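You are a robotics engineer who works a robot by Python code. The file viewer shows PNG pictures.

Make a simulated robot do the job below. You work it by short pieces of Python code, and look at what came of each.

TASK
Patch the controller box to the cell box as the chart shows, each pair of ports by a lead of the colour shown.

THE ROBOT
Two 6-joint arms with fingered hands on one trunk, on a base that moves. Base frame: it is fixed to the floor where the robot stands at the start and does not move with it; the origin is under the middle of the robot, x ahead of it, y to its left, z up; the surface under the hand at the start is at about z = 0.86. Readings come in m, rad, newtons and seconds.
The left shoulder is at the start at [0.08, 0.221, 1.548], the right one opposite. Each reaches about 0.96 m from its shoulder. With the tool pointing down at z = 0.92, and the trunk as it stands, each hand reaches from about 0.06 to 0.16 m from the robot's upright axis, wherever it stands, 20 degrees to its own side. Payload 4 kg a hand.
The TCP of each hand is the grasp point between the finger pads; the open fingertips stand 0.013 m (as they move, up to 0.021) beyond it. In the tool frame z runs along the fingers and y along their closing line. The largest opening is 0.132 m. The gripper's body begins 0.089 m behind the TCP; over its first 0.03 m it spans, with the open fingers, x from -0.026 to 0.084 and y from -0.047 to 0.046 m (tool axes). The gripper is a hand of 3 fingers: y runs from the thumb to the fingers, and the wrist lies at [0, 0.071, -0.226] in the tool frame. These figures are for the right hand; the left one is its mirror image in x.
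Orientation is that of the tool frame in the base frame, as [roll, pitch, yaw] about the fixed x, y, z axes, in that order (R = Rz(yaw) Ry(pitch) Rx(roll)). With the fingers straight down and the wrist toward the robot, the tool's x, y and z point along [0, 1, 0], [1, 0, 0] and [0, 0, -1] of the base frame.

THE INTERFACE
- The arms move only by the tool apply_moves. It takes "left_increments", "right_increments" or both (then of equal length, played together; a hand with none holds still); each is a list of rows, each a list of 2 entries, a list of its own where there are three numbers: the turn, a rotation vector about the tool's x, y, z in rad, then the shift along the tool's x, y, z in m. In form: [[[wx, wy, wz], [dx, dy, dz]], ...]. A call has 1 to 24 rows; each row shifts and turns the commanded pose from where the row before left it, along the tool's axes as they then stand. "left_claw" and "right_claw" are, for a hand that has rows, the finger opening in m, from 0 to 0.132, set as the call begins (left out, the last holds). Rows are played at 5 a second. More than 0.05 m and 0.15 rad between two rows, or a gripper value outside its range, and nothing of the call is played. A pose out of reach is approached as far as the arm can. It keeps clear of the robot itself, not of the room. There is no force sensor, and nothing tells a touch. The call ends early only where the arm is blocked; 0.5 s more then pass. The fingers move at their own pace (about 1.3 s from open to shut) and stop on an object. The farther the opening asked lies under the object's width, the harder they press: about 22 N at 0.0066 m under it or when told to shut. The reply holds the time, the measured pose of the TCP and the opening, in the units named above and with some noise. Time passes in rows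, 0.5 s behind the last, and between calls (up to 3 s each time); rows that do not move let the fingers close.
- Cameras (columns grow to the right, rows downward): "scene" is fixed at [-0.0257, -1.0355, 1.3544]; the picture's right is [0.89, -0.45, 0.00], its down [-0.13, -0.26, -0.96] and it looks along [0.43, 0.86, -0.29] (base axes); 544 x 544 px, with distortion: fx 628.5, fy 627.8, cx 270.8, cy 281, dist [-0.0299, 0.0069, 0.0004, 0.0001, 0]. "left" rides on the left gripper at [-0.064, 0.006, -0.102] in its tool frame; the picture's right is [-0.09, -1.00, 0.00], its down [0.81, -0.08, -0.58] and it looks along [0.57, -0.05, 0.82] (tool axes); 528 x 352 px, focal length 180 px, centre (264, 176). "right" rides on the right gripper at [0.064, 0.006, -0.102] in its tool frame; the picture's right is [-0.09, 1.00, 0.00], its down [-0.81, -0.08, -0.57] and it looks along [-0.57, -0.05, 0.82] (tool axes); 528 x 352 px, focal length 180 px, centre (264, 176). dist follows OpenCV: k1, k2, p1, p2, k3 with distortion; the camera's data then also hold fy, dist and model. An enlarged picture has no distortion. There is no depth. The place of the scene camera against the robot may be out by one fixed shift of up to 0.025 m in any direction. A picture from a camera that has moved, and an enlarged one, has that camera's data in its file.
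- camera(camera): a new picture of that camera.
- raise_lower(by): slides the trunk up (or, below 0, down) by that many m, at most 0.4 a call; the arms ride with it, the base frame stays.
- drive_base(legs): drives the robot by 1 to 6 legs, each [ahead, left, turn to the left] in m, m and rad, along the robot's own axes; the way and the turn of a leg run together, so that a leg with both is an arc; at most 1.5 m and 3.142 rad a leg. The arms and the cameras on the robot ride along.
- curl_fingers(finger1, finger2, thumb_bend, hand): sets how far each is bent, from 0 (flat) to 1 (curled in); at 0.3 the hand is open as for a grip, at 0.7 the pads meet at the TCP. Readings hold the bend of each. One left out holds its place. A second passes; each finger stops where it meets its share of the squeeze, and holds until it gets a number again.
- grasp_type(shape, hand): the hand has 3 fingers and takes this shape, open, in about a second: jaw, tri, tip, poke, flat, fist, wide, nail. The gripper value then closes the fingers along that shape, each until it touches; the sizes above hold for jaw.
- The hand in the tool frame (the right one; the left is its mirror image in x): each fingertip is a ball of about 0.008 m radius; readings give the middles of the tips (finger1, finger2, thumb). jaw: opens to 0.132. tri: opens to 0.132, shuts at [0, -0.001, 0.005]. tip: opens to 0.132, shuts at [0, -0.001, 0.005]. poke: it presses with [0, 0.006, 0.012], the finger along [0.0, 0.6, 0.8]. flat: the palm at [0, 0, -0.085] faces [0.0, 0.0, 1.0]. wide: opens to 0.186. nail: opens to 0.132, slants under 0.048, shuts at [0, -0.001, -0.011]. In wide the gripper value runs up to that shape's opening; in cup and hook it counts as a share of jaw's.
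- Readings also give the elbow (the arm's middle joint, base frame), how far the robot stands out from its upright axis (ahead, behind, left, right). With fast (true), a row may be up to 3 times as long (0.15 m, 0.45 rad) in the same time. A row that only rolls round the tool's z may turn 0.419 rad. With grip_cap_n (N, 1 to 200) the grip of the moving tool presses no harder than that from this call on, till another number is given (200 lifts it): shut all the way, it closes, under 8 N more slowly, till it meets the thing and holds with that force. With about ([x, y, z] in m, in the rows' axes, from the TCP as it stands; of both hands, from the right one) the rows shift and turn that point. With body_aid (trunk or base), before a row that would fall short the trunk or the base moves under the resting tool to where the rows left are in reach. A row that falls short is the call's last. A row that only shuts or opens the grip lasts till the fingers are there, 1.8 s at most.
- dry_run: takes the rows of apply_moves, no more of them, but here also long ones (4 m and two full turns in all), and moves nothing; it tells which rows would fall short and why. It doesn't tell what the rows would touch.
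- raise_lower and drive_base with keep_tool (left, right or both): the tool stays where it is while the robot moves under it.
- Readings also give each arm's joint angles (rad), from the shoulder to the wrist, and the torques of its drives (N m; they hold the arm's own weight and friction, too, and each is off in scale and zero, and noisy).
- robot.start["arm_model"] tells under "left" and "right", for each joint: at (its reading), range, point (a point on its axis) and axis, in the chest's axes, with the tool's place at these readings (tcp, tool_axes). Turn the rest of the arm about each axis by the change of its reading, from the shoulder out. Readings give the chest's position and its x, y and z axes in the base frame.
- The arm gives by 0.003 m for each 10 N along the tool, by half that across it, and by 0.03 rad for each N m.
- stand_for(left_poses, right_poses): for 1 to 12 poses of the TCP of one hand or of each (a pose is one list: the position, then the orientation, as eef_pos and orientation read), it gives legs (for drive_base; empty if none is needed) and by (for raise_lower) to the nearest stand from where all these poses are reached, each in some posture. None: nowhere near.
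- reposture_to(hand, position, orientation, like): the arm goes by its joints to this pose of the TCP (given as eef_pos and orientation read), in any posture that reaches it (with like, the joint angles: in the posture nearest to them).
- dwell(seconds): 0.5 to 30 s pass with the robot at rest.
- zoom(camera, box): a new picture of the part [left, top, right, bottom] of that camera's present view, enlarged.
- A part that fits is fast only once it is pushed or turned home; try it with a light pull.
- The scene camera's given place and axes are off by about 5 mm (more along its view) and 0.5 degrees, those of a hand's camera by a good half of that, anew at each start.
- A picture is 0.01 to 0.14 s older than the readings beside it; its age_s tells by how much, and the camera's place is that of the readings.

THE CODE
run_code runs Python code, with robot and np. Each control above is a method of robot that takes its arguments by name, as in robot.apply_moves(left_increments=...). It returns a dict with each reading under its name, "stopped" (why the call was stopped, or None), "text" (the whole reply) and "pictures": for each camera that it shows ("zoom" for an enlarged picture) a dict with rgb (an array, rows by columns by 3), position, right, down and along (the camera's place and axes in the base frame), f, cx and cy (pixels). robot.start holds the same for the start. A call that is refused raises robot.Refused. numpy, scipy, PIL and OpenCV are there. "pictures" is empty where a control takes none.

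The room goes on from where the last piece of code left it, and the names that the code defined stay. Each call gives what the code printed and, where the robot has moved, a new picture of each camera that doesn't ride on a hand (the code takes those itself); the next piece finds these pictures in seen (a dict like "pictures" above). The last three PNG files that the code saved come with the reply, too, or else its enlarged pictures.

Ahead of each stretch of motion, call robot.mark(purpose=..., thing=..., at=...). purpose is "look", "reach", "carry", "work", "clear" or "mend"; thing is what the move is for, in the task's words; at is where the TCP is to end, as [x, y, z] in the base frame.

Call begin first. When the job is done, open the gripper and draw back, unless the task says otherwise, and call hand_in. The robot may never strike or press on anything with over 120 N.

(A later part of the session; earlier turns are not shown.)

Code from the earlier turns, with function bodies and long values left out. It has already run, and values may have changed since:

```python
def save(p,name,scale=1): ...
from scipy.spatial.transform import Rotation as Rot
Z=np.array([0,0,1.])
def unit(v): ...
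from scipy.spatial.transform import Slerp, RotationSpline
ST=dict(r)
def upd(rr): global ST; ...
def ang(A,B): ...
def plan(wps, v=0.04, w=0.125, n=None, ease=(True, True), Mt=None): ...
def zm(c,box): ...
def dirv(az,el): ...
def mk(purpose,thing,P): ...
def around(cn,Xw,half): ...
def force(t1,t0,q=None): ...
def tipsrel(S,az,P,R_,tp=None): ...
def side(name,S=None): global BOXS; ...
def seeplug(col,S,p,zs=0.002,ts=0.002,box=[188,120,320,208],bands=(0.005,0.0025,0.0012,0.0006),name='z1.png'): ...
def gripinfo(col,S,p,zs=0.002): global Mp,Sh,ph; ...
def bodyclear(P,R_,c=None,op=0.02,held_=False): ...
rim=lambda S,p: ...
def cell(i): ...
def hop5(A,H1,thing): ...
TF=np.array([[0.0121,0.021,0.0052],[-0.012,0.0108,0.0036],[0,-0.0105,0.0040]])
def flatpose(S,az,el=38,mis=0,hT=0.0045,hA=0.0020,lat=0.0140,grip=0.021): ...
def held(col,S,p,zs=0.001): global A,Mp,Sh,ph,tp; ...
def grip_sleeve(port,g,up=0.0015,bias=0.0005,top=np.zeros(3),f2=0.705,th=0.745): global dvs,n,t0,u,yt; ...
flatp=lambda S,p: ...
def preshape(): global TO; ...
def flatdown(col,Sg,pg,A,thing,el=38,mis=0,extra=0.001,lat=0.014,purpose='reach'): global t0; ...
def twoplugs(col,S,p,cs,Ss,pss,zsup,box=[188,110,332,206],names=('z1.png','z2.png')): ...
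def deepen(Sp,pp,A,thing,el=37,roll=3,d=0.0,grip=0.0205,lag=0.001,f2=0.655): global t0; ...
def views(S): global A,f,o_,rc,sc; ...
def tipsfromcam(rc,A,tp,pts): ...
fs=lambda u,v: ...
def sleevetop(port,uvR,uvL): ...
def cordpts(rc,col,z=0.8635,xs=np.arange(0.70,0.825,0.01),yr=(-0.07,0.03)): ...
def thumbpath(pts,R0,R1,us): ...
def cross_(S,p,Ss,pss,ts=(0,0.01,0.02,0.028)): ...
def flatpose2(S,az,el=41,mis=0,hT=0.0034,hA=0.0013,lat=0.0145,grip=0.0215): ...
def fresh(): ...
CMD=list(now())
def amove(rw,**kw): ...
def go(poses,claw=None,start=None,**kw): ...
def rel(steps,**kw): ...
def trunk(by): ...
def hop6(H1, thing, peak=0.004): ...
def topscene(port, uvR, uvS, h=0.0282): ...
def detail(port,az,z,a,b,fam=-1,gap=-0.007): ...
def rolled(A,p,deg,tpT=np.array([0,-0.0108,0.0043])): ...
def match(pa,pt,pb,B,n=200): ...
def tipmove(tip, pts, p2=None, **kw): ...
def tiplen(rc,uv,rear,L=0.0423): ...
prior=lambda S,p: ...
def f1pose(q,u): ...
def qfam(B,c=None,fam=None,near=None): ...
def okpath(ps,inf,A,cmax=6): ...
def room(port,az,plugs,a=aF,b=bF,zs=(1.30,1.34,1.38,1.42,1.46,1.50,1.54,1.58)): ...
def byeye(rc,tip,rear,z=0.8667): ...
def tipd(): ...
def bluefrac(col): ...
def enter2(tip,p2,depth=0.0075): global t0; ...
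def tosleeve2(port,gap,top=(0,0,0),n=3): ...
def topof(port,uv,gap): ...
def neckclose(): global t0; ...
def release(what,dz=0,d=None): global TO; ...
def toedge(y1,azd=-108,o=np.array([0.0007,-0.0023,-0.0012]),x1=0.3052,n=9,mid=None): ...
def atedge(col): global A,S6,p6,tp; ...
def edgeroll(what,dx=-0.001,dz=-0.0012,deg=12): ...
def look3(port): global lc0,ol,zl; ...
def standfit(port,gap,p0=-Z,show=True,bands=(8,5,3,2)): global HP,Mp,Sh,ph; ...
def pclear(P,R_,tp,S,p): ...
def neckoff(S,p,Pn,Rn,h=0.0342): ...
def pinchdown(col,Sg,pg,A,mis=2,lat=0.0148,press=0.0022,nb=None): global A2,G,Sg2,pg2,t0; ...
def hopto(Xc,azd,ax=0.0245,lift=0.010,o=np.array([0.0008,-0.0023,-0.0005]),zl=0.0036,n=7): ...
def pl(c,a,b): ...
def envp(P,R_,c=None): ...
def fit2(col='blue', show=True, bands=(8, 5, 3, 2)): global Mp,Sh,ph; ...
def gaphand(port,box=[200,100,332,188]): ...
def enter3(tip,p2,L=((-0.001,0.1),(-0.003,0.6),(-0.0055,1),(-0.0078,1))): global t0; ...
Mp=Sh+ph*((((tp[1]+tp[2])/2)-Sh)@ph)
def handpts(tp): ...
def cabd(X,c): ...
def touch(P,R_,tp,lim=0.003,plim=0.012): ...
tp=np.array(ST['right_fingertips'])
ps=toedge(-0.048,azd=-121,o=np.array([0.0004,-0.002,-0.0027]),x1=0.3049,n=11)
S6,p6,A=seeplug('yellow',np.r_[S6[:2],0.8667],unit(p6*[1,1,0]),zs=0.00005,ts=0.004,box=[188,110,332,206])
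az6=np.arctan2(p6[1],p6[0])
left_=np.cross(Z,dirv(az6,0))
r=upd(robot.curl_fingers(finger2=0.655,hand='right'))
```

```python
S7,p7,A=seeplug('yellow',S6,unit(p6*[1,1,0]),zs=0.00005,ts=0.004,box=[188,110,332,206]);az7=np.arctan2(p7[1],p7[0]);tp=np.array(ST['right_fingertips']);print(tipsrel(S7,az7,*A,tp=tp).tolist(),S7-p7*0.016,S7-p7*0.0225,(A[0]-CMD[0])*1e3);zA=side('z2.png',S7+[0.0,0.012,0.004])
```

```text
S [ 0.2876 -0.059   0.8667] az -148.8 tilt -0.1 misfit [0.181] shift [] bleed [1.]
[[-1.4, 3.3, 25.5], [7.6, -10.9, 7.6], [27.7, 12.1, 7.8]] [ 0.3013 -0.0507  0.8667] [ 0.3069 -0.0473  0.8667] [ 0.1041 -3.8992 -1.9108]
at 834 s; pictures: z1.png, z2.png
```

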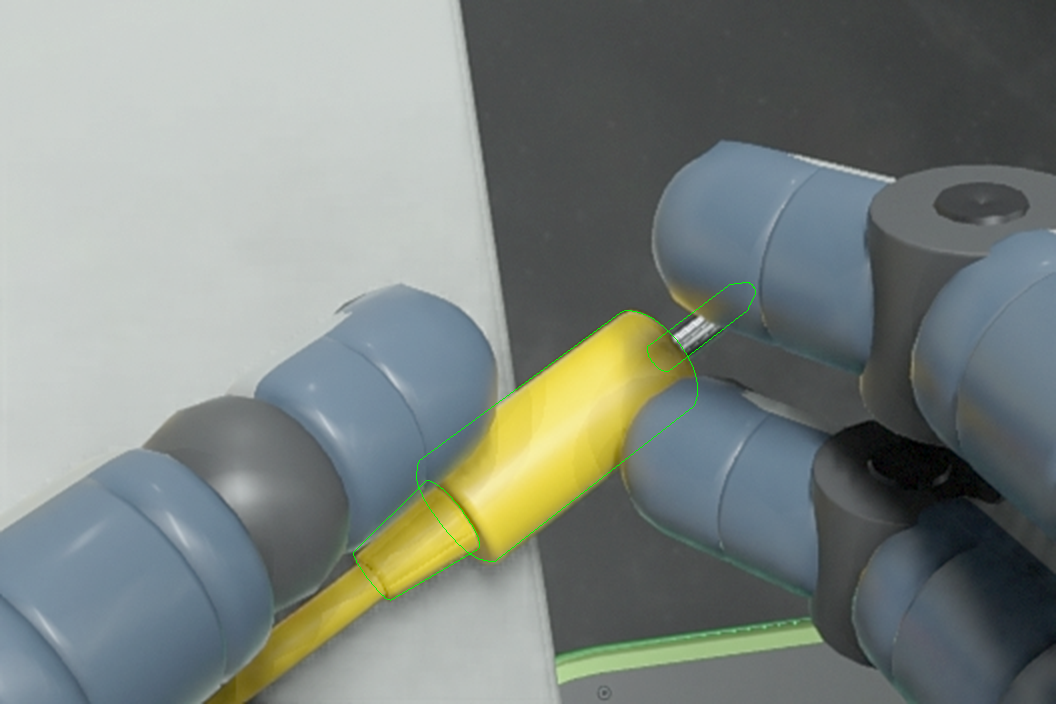

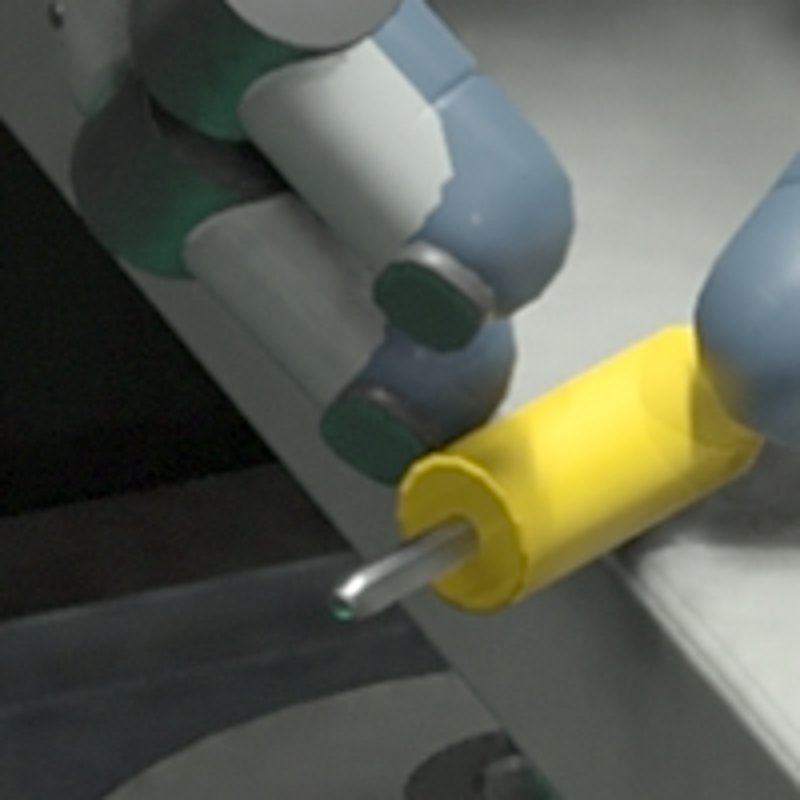

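```python
mk('mend','third yellow lead, second plug (it swung at the edge)',CMD[0]);r=upd(robot.curl_fingers(finger2=0.63,hand='right'))
G=flatpose(S7,az7-np.radians(2),41,1,hT=0.0036,hA=0.0022,lat=0.0156,grip=0.0225);print(bodyclear(*G));Mt_=(TF[1]+TF[2])/2
ps=plan([A,(G[0]+Z*0.0065,G[1])],Mt=Mt_,n=5);print(max(ang(a[1],b[1]) for a,b in zip([A]+ps,ps)));go(ps,start=A)
```

```text
([-0.4, -0.04, 0.0, 1.37, -0.72, -1.68, -2.43], 0.33, {'table': 0, 'plugs': 18, 'cables': 24})
0.1882159999144705
Traceback (most recent call last):
  File "code877", line 3, in <module>
    ps=plan([A,(G[0]+Z*0.0065,G[1])],Mt=Mt_,n=5);print(max(ang(a[1],b[1]) for a,b in zip([A]+ps,ps)));go(ps,start=A)
                                                                                                      ~~^^^^^^^^^^^^
  File "code487", line 12, in go
    rr=amove(rw[:n],**a);rw=rw[n:];first=False
  File "code487", line 3, in amove
    rr=upd(robot.apply_moves(right_increments=rw,**kw));P,R_=CMD
           ~~~~~~~~~~~~~~~~~^^^^^^^^^^^^^^^^^^^^^^^^^^
Refused: row 3 steps farther than a row can; nothing moved
at 834 s; pictures: scene
```

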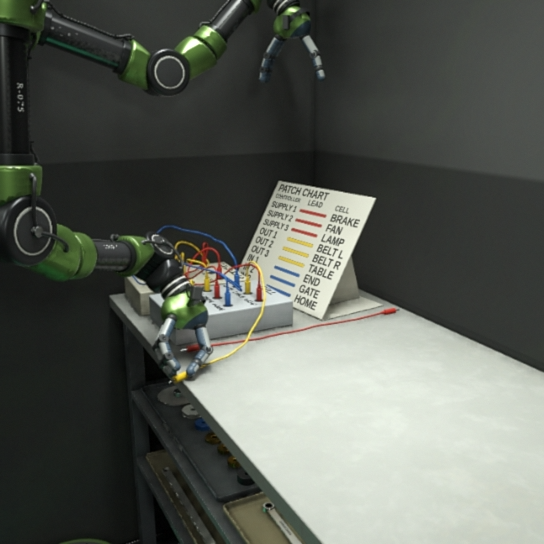

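```python
S8,p8,A=seeplug('yellow',S7,unit(p7*[1,1,0]),zs=0.0003,ts=0.02,box=[188,110,332,206]);az8=np.arctan2(p8[1],p8[0]);tp=np.array(ST['right_fingertips']);print(tipsrel(S8,az8,*A,tp=tp).tolist(),S8-p8*0.016,S8-p8*0.0225,(A[0]-CMD[0])*1e3);zA=side('z2.png',S8+[0.012,0.008,0.004]);save(around('scene',np.array([0.42,0.05,0.90]),90),'z3.png',2)
```

```text
S [ 0.2855 -0.057   0.8649] az -154.7 tilt 3.2 misfit [0.354] shift [] bleed [2.2]
[[0.1, 6.1, 27.3], [4.9, -10.8, 10.5], [28.6, 12.1, 9.0]] [ 0.2999 -0.0501  0.864 ] [ 0.3058 -0.0474  0.8637] [ 0.1156 -3.7964 -1.9149]
at 834 s; pictures: z1.png, z2.png, z3.png
```

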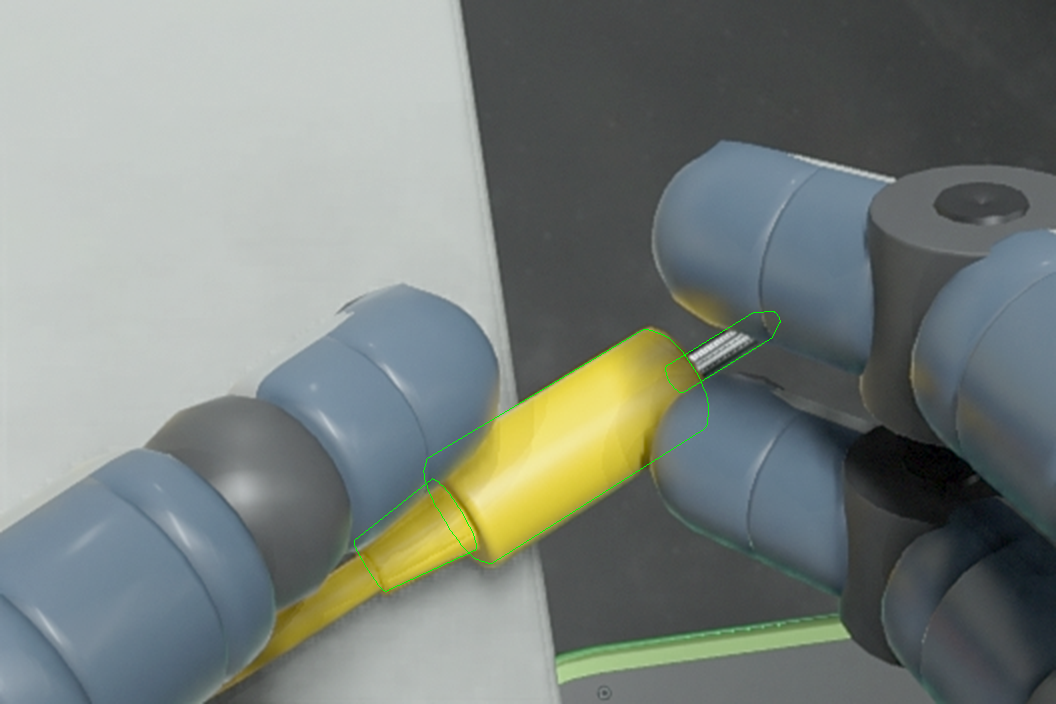

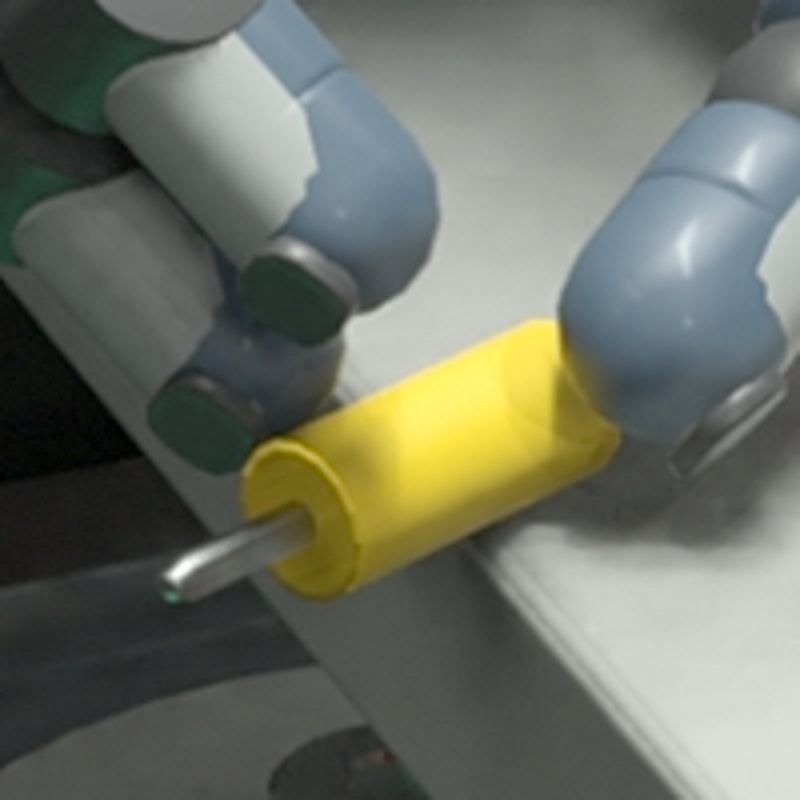

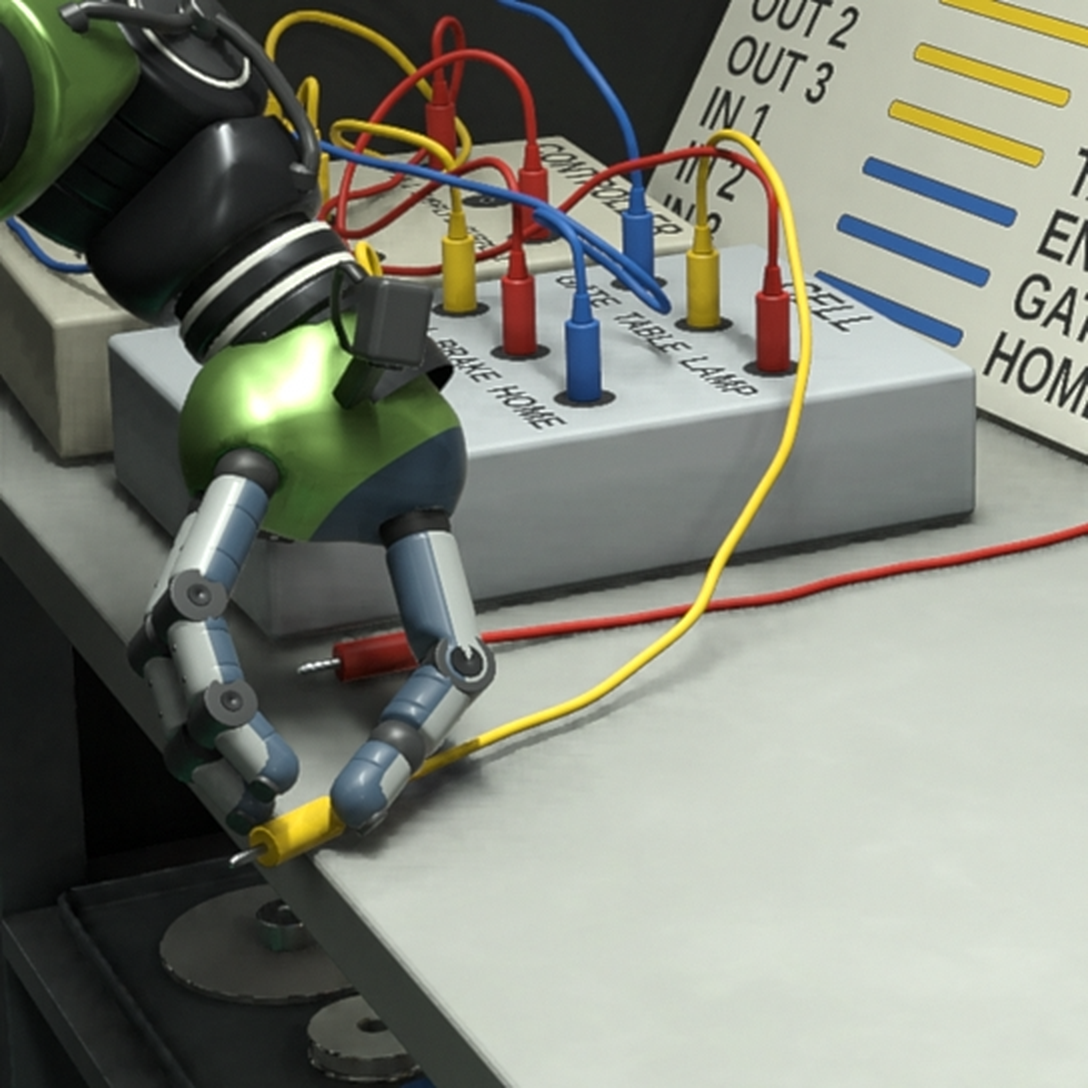

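```python
S8,p8,A=seeplug('yellow',np.r_[S8[:2],0.8667],unit(p8*[1,1,0]),zs=0.00005,ts=0.004,box=[188,110,332,206]);M8=S8-p8*0.0225;azx=np.radians(-161)
G=flatpose(M8+dirv(azx,0)*0.0225,azx,41,1,hT=0.0036,hA=0.0022,lat=0.0156,grip=0.0225);print(M8,bodyclear(*G))
sl=Slerp([0,1],Rot.from_matrix([A[1],G[1]]));M0,M1=A[0]+A[1]@Mt_,G[0]+G[1]@Mt_+Z*0.0075;ps=[]
for u_ in(0.09,0.26,0.45,0.64,0.81,0.94,1): R_=sl(u_).as_matrix();ps.append((M0+(M1-M0)*u_-R_@Mt_,R_))
print(max(ang(a[1],b[1]) for a,b in zip([A]+ps,ps)));go(ps,start=A)
```

```text
S [ 0.2863 -0.0565  0.8666] az -154.5 tilt -0.1 misfit [0.255] shift [] bleed [1.6]
[ 0.3066 -0.0468  0.8667] ([-0.33, -0.0, 0.0, 1.33, -0.68, -1.74, -2.34], 0.26, {'table': 0, 'plugs': 32, 'cables': 39})
0.14818064089929653
t 836.3 err [-1.5 -1.   0.3] to CMD [-1.4 -4.8 -1.6] [ 0.001 -0.002 -0.001] cz 1.54
at 836 s; pictures: scene, z1.png
```

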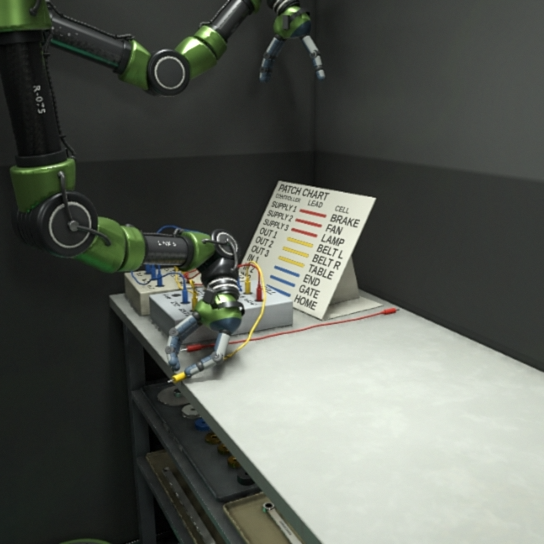

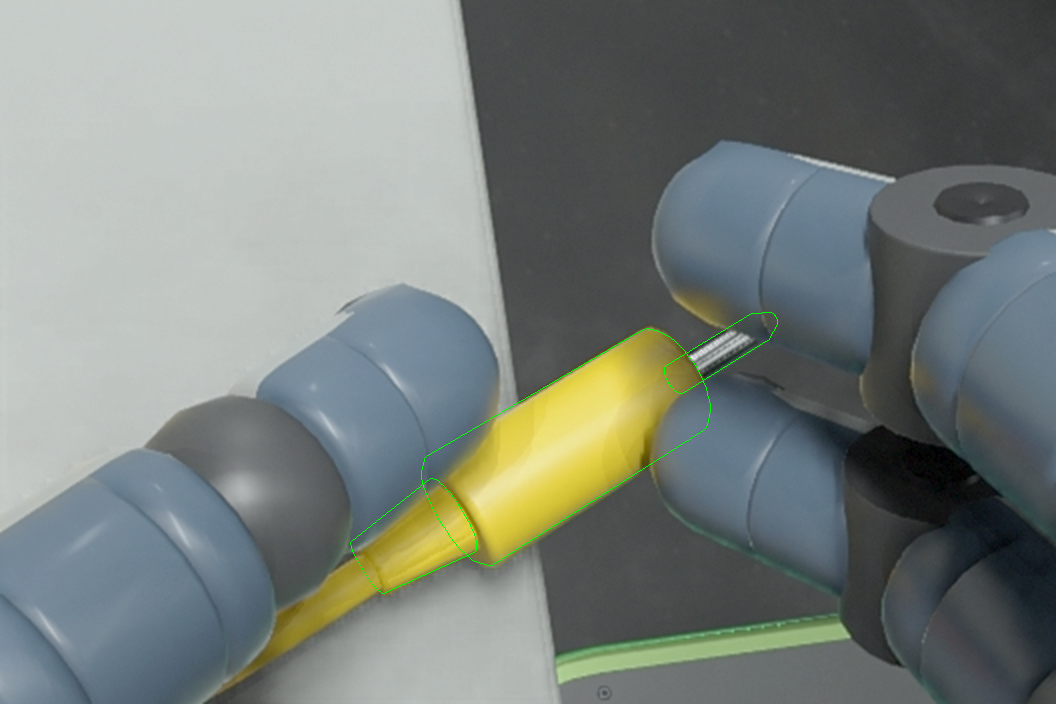

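```python
S8,p8,A=seeplug('yellow',M8+dirv(azx,0)*0.0225,dirv(azx,0),zs=0.00005,ts=0.01,box=[188,110,332,206]);az8=np.arctan2(p8[1],p8[0]);tp=np.array(ST['right_fingertips']);print(tipsrel(S8,az8,*A,tp=tp).tolist(),S8-p8*0.016,S8-p8*0.0225,(A[0]-CMD[0])*1e3);zA=side('z2.png',S8+[0.012,0.008,0.004]);save(around('scene',np.array([0.42,0.05,0.90]),90),'z3.png',2)
```

```text
S [ 0.2858 -0.0562  0.8667] az -156.8 tilt 2.9 misfit [0.219] shift [] bleed [1.2]
[[5.6, -7.8, 28.5], [20.7, -16.9, 11.8], [22.7, 15.9, 10.5]] [ 0.3005 -0.0499  0.8658] [ 0.3064 -0.0473  0.8655] [ 1.0612 -4.1093 -1.9199]
at 836 s; pictures: z1.png, z2.png, z3.png
```

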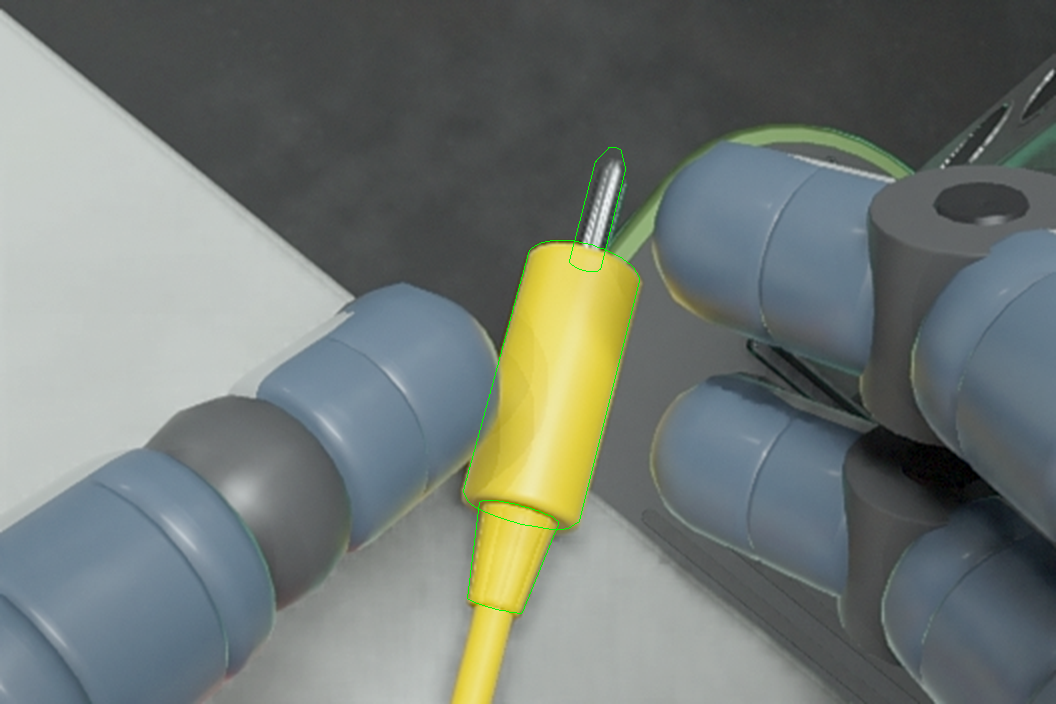

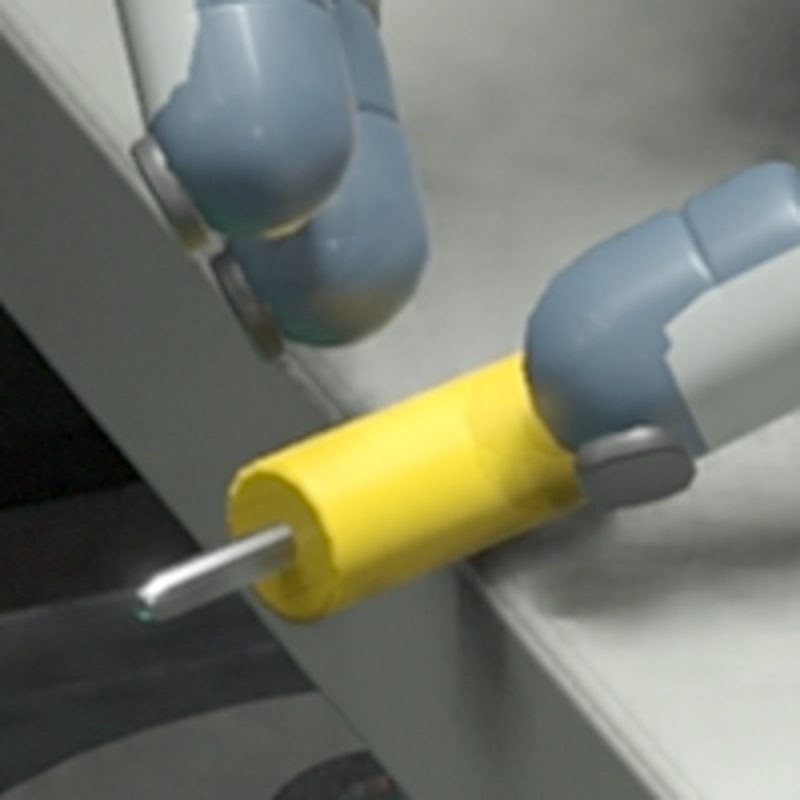

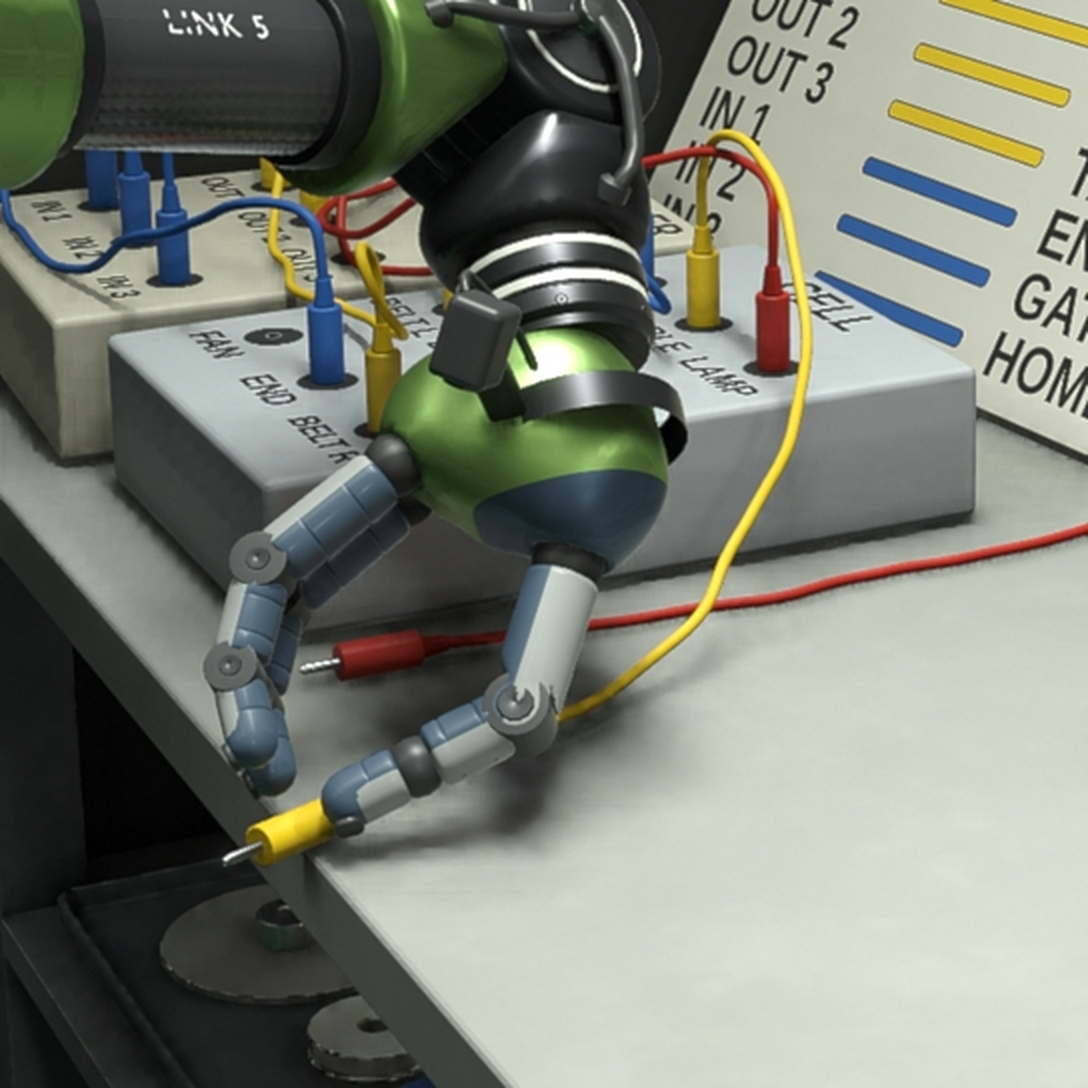

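```python
G=flatpose(S8,az8,41,0,hT=0.0036,hA=0.0018,lat=0.0141,grip=0.0228);left_=np.cross(Z,dirv(az8,0));t0=ST['right_joint torques']
Rh=Slerp([0,1],Rot.from_matrix([A[1],G[1]]))(0.6).as_matrix()
go([(G[0]+Z*0.005+left_*0.0006,Rh),(G[0]+Z*0.001+left_*0.0002,G[1]),(G[0]-Z*0.0022,G[1])],start=A);print(force(ST['right_joint torques'],t0))
Sg2,pg2,A2=seeplug('yellow',S8,dirv(az8,0),zs=0.00005,ts=0.004);tr=tipsrel(Sg2,np.arctan2(pg2[1],pg2[0]),*A2,tp=ST['right_fingertips']);print(tr.tolist(),(A2[0]-CMD[0])*1e3)
```

```text
t 837.5 err [-1.7 -0.3  2.7] to CMD [-0.5 -4.4  0.7] [-0.002 -0.    -0.001] cz 1.5392
[ 0.8702  0.4732 -4.6283]
S [ 0.2832 -0.0518  0.8667] az -161.0 tilt 0.4 misfit [0.203] shift [] bleed [1.3]
[[3.6, -6.3, 20.7], [17.3, -17.0, 3.8], [24.6, 15.5, 5.1]] [-0.9604 -2.508   0.1417]
at 837 s; pictures: scene, z1.png
```

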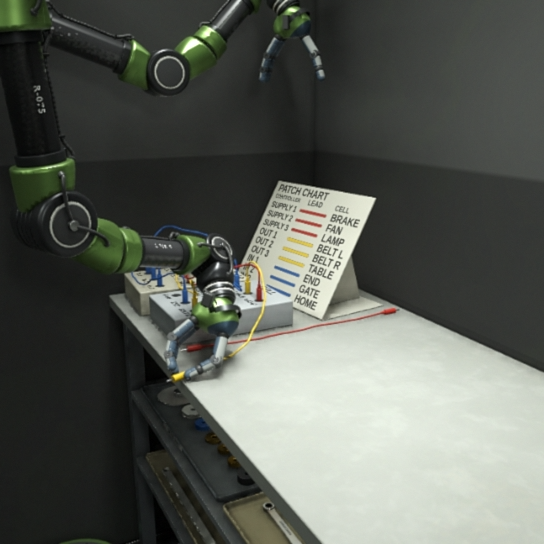

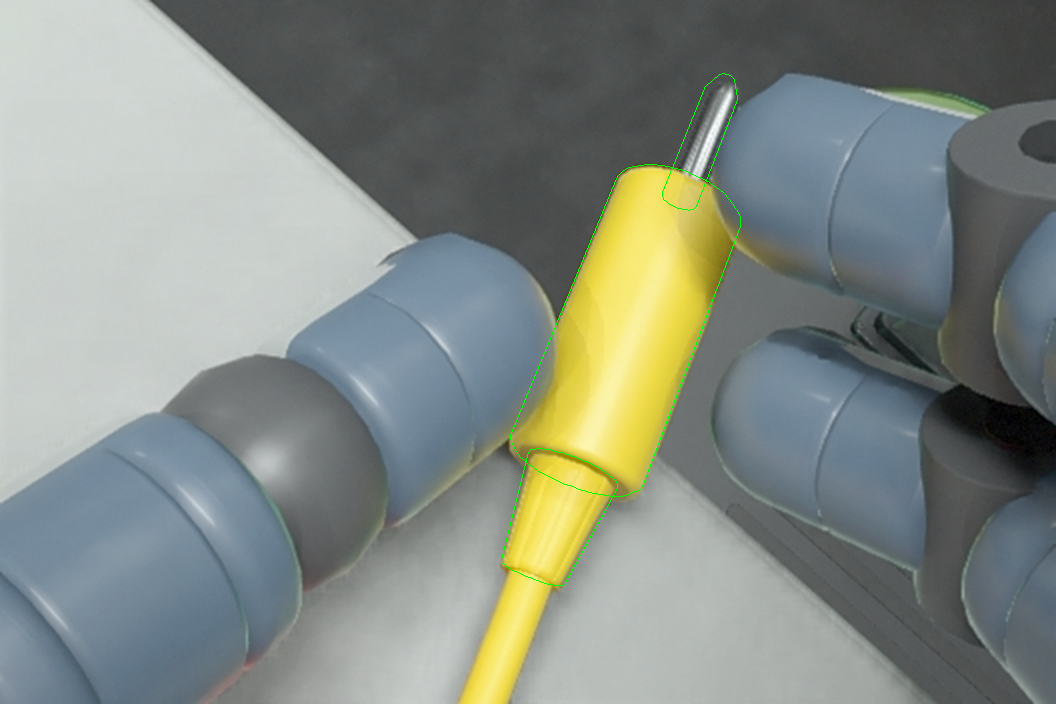

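```python
Sh,ph=A2[1].T@(Sg2-A2[0]),A2[1].T@pg2;S2,p2,A_,r0=fit2('yellow',bands=(5,3,2));print(tipsrel(S2,np.arctan2(p2[1],p2[0]),*A_,tp=ST['right_fingertips']).tolist(),ST['right_fingertips'])
r=upd(robot.curl_fingers(finger2=0.73,hand='right'));print(r['right_bend'],r['right_fingertips'],tipd())
```

```text
[ 0.2839 -0.0511  0.8678] az -162.9 tilt -1.5 fit 0.37 [3.3 7.2] [ 2.8 20.1 40.3] [ 2.7 11.4 21.1]
[[2.5, -6.0, 19.5], [15.9, -17.2, 2.6], [24.2, 15.0, 3.9]] [[0.012, 0.0214, 0.0057], [-0.0122, 0.0201, 0.0051], [0.0006, -0.0105, 0.0026]]
[0.62, 0.7, 0.66] [[0.012, 0.0214, 0.0057], [-0.0126, 0.008, 0.004], [0.0008, -0.0126, 0.0023]] 24.633513756668982
at 839 s; pictures: scene, z1.png, z2.png
```

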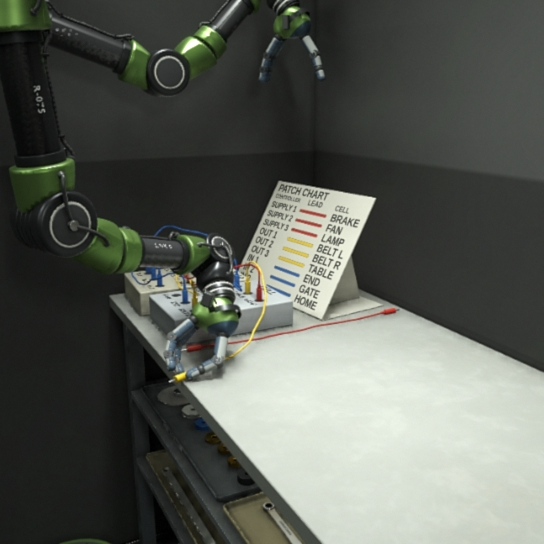

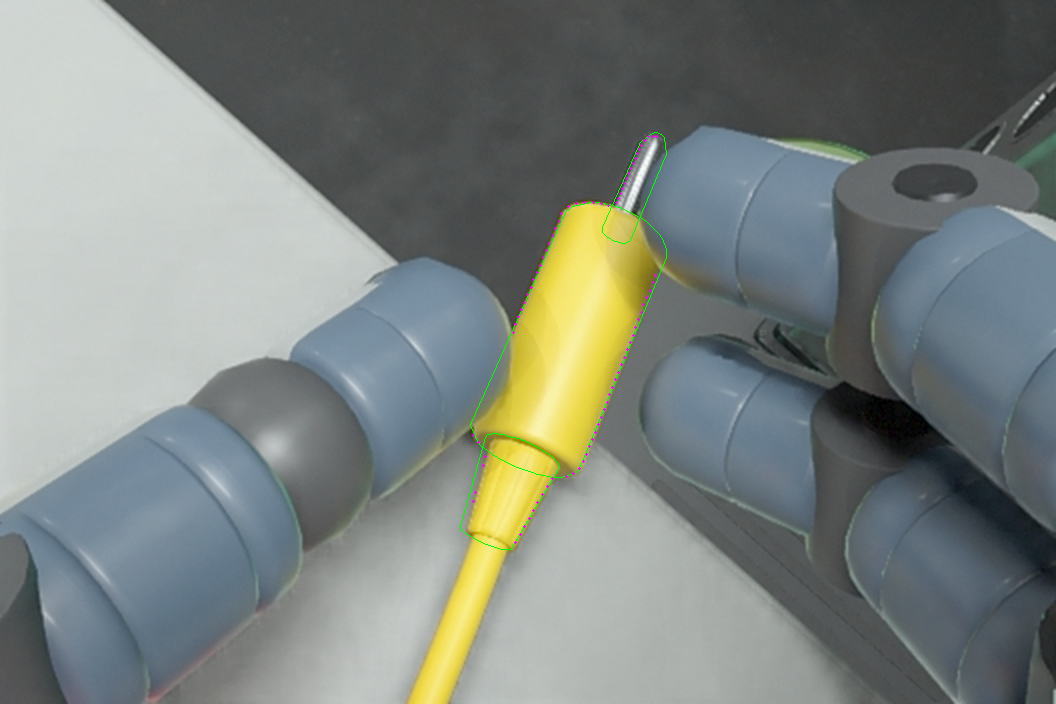

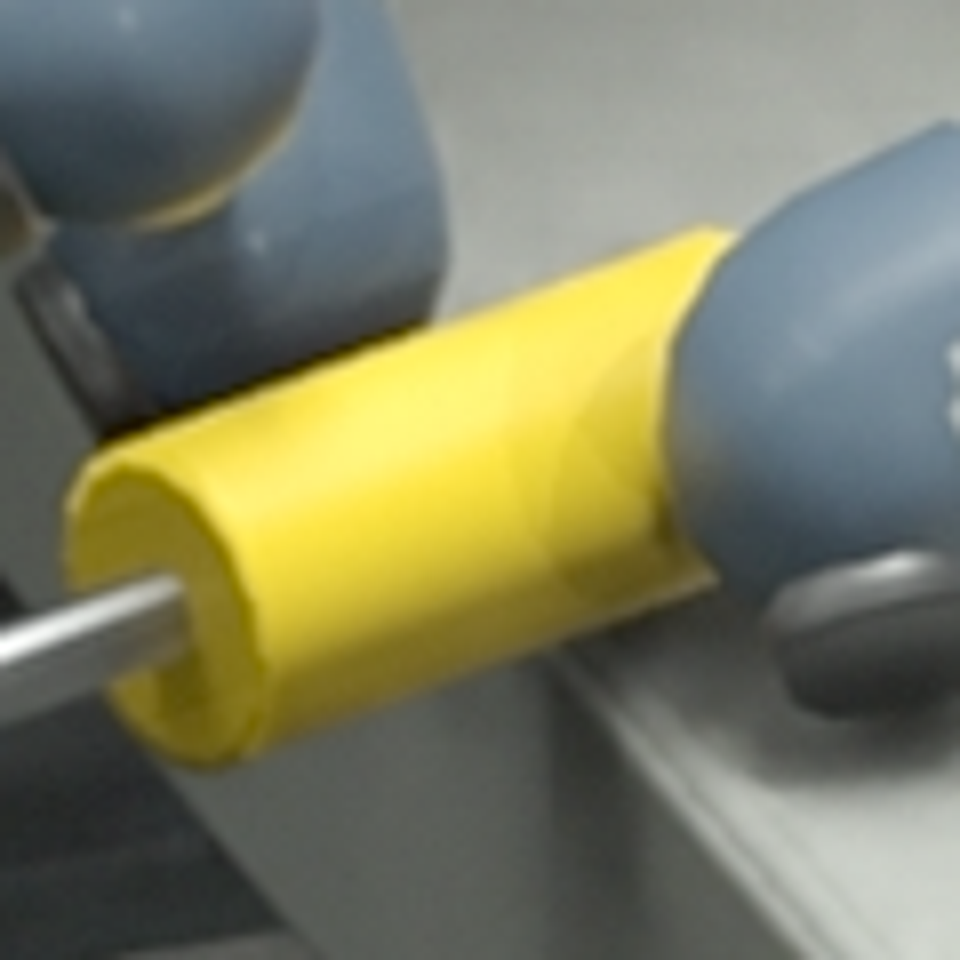

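```python
Sg3,pg3,A3=gripinfo('yellow',S2,unit(p2*[1,1,0]),zs=0.0003);tp=np.array(ST['right_fingertips']);S2,p2,A_,r0=fit2('yellow',bands=(5,3,2));print(tipsrel(S2,np.arctan2(p2[1],p2[0]),*A_,tp=tp).tolist(),force(ST['right_joint torques'],t0),(A3[0]-CMD[0])*1e3,np.round(A_[0]+tp@A_[1].T,4).tolist(),A_[0]+A_[1]@Mp)
```

```text
S [ 0.2861 -0.0563  0.8671] az -159.8 tilt 0.2 misfit [0.208] shift [] bleed [0.8]
tips [[0.012, 0.0214, 0.0057], [-0.0126, 0.008, 0.004], [0.0008, -0.0126, 0.0023]] d,grip,angle [ 1.8 21.6 41.4] axial A-T -2.0 tip distance 24.6
[ 0.2848 -0.0565  0.8641] az -160.0 tilt -0.2 fit 0.50 [-1.8 -4.4] [ 4.5 22.9 41. ] [ 2.7  5.7 23.4]
[[2.3, -11.1, 22.8], [21.9, -11.4, 2.7], [23.9, 12.8, 6.9]] [ 1.6395 -1.5108 -5.7993] [-2.2566 -3.0001 -0.2977] [[0.2832, -0.0452, 0.8869], [0.3015, -0.0383, 0.8668], [0.3117, -0.0603, 0.871]] [ 0.3064 -0.0487  0.8642]
at 839 s; pictures: z1.png, z2.png
```

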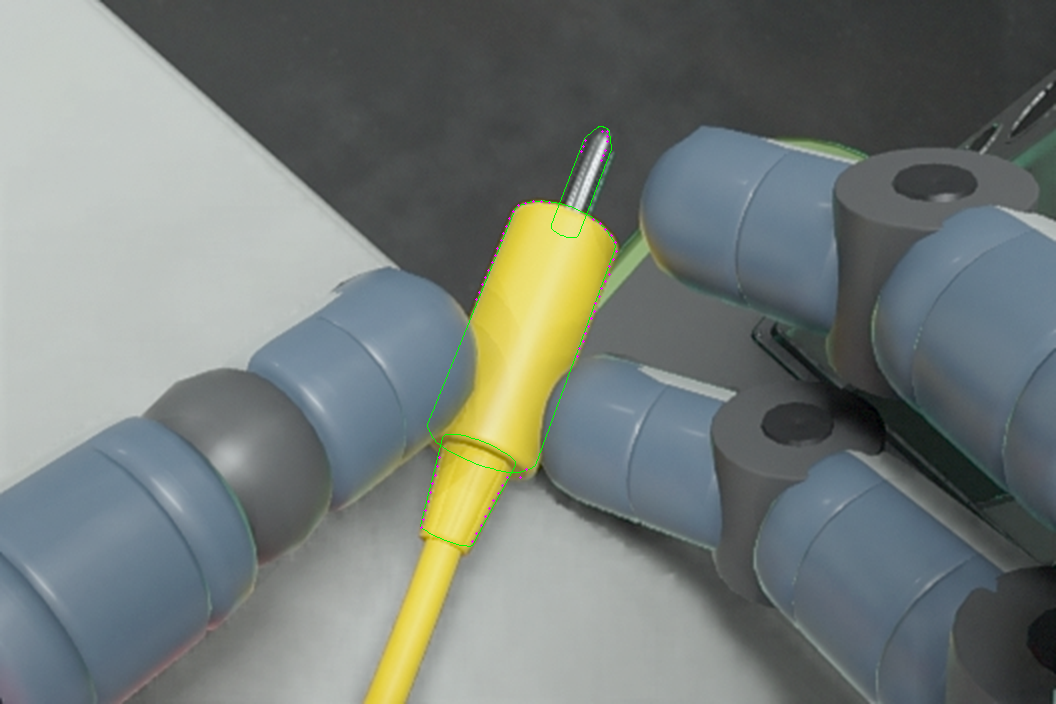

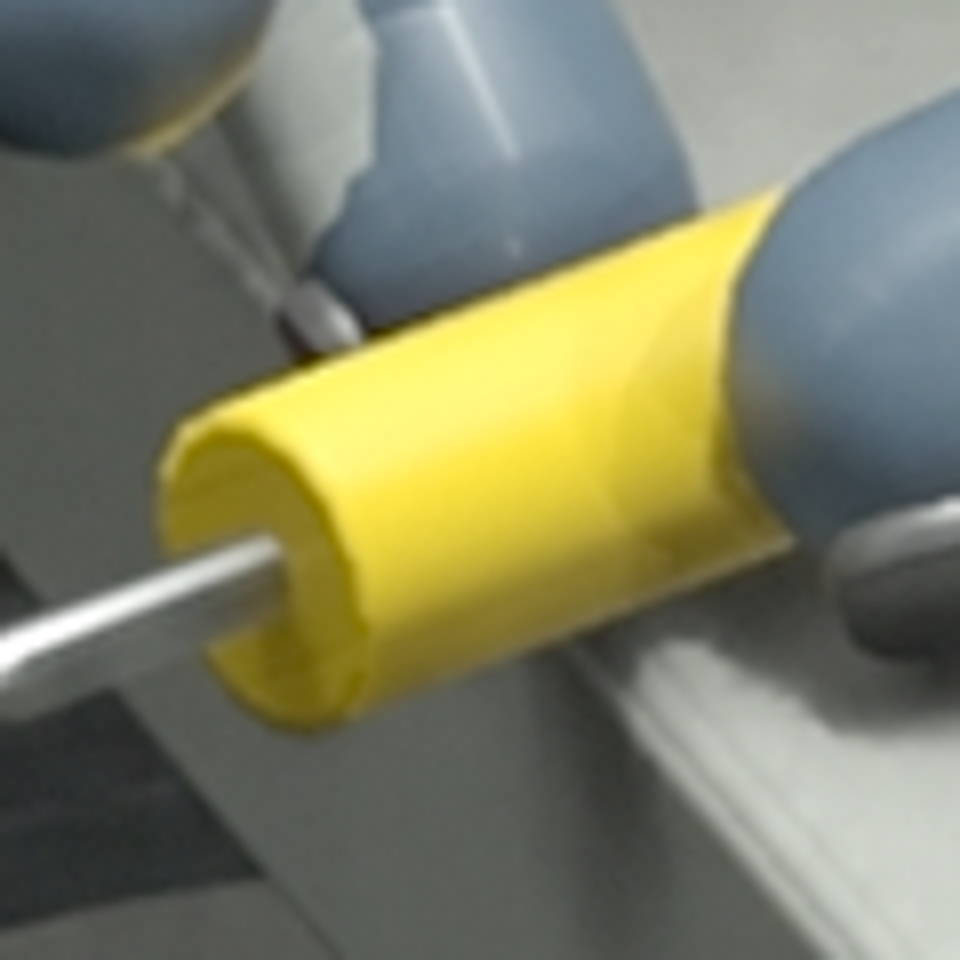

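```python
import inspect,linecache
ks=[k for k in linecache.cache if k.startswith('code')]
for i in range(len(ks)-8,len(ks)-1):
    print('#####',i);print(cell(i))
S3,p3,A3=gripinfo('yellow',Sg3,pg3,zs=0.00005);print(S3,p3,np.degrees(np.arctan2(p3[1],p3[0])))
```

```text
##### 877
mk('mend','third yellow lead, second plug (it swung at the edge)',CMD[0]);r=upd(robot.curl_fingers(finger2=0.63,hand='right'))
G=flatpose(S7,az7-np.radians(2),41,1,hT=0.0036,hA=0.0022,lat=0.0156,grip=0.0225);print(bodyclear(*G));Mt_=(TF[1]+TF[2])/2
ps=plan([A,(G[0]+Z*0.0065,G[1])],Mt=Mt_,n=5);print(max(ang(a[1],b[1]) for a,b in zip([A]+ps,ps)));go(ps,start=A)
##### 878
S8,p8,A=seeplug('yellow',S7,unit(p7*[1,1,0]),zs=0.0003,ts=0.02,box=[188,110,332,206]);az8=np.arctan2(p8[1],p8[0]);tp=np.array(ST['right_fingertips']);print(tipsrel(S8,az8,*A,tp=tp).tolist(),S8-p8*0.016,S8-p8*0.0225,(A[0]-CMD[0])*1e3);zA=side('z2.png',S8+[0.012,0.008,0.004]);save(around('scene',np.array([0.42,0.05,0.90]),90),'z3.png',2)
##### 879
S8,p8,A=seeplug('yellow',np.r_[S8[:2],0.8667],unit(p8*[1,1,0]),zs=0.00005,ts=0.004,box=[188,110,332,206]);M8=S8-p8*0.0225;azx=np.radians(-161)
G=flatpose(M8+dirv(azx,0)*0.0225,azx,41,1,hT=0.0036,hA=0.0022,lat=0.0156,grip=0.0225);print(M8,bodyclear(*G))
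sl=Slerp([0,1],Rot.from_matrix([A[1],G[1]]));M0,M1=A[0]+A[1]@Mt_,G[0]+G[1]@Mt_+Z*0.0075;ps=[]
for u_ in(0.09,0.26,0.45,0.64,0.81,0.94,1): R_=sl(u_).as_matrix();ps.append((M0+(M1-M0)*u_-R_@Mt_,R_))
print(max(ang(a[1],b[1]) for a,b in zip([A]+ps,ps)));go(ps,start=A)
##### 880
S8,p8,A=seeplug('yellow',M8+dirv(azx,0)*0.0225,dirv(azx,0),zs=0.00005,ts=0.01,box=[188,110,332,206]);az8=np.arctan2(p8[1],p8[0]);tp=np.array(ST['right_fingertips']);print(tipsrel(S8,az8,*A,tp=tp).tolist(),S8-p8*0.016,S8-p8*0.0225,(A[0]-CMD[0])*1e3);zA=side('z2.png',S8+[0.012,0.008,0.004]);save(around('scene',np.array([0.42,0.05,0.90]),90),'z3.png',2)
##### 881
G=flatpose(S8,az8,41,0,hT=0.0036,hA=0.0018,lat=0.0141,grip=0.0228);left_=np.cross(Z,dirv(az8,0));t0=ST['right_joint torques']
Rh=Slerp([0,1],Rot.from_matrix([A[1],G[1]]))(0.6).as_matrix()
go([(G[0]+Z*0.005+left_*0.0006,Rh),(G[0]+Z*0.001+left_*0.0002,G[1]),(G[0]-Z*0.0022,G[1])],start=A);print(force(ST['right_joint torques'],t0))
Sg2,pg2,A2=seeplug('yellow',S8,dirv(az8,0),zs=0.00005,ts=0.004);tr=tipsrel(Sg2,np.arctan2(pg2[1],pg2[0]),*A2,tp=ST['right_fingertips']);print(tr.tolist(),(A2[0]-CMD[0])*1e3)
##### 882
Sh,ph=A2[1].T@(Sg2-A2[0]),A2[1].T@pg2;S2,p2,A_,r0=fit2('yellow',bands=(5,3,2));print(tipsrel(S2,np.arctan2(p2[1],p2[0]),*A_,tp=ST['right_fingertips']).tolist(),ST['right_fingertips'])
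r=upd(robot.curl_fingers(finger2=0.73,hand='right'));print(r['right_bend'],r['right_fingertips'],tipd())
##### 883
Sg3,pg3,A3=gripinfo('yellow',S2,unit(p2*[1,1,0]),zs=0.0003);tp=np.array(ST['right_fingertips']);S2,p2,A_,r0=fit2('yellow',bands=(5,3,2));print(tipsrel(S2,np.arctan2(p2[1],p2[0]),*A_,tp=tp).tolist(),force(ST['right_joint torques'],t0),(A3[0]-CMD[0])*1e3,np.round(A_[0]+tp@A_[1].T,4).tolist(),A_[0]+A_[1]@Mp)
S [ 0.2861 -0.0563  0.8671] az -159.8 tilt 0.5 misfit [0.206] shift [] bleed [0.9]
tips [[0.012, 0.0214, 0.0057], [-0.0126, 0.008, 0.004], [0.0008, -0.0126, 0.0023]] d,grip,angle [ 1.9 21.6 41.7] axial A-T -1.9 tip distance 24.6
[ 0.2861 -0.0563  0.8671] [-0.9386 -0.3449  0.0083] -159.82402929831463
at 839 s; pictures: z1.png
```

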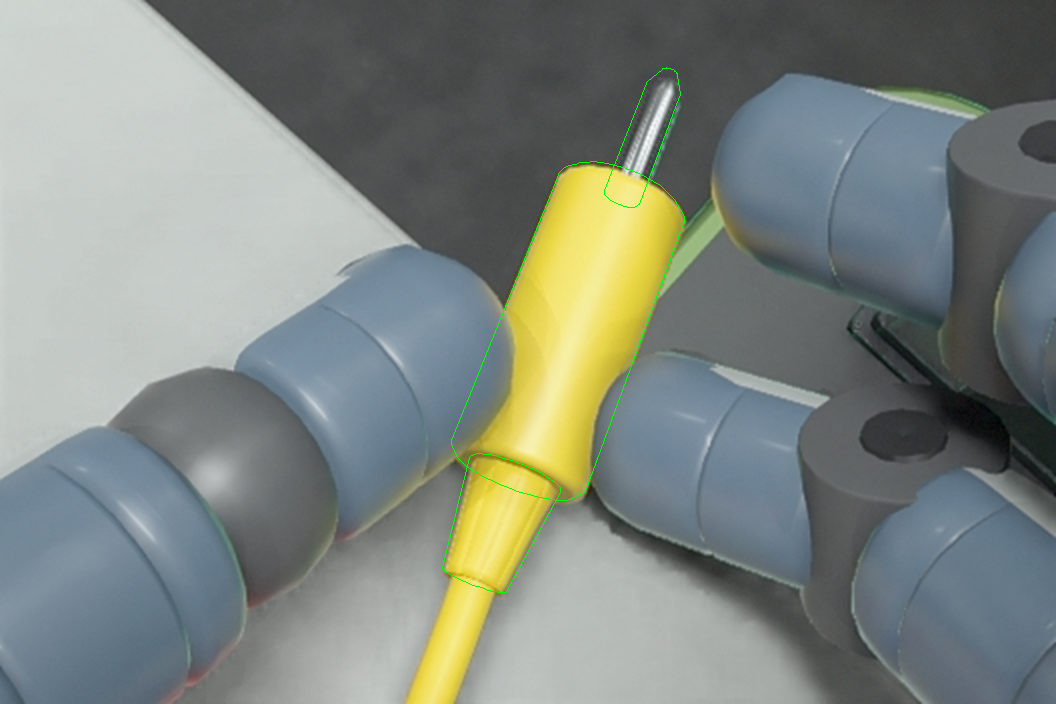

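```python
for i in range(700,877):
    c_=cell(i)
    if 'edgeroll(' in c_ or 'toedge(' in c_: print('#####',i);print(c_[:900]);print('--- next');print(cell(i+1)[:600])
save(around('scene',np.array([0.40,0.05,0.90]),110),'z3.png',2);save(zm('right',[0,0,528,352]),'z2.png',2)
```

```text
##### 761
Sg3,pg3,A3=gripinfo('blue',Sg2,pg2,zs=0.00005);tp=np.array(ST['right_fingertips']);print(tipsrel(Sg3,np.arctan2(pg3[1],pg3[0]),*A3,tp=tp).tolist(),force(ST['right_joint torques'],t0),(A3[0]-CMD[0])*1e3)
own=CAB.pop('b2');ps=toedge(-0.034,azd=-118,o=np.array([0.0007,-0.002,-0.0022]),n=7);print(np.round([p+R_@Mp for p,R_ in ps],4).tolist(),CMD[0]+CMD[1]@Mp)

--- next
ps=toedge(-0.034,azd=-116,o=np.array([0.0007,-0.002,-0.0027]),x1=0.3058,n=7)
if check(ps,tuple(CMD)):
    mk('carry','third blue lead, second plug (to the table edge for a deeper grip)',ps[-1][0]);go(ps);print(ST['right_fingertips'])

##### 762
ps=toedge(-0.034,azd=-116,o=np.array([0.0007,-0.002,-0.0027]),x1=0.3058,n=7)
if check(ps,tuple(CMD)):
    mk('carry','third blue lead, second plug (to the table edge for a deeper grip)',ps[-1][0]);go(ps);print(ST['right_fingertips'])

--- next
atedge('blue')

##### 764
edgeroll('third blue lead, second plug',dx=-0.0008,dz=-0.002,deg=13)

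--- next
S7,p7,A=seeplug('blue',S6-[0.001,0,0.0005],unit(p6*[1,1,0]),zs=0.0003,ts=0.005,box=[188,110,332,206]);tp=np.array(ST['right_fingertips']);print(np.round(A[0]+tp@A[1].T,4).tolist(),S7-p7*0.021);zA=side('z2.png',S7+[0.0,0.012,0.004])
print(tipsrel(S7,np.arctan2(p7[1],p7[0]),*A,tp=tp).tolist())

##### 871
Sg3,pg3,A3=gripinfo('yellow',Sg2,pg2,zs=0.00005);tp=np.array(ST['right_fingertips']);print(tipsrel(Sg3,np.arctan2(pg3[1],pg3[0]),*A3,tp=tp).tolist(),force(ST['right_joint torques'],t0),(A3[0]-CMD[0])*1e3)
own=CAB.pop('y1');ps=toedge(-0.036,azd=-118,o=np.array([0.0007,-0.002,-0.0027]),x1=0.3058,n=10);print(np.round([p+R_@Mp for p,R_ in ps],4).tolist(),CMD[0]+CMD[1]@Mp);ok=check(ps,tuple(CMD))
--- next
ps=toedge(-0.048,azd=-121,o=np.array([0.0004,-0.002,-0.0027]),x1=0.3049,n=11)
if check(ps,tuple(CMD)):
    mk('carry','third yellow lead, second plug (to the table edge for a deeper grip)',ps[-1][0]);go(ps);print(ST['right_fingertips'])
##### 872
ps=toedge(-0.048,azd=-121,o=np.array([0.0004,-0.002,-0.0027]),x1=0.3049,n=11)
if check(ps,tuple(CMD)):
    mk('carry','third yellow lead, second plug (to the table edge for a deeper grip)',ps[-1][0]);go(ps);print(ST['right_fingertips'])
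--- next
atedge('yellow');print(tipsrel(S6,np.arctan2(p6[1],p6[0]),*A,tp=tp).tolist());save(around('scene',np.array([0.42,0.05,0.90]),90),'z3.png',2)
at 839 s; pictures: z3.png, z2.png
```

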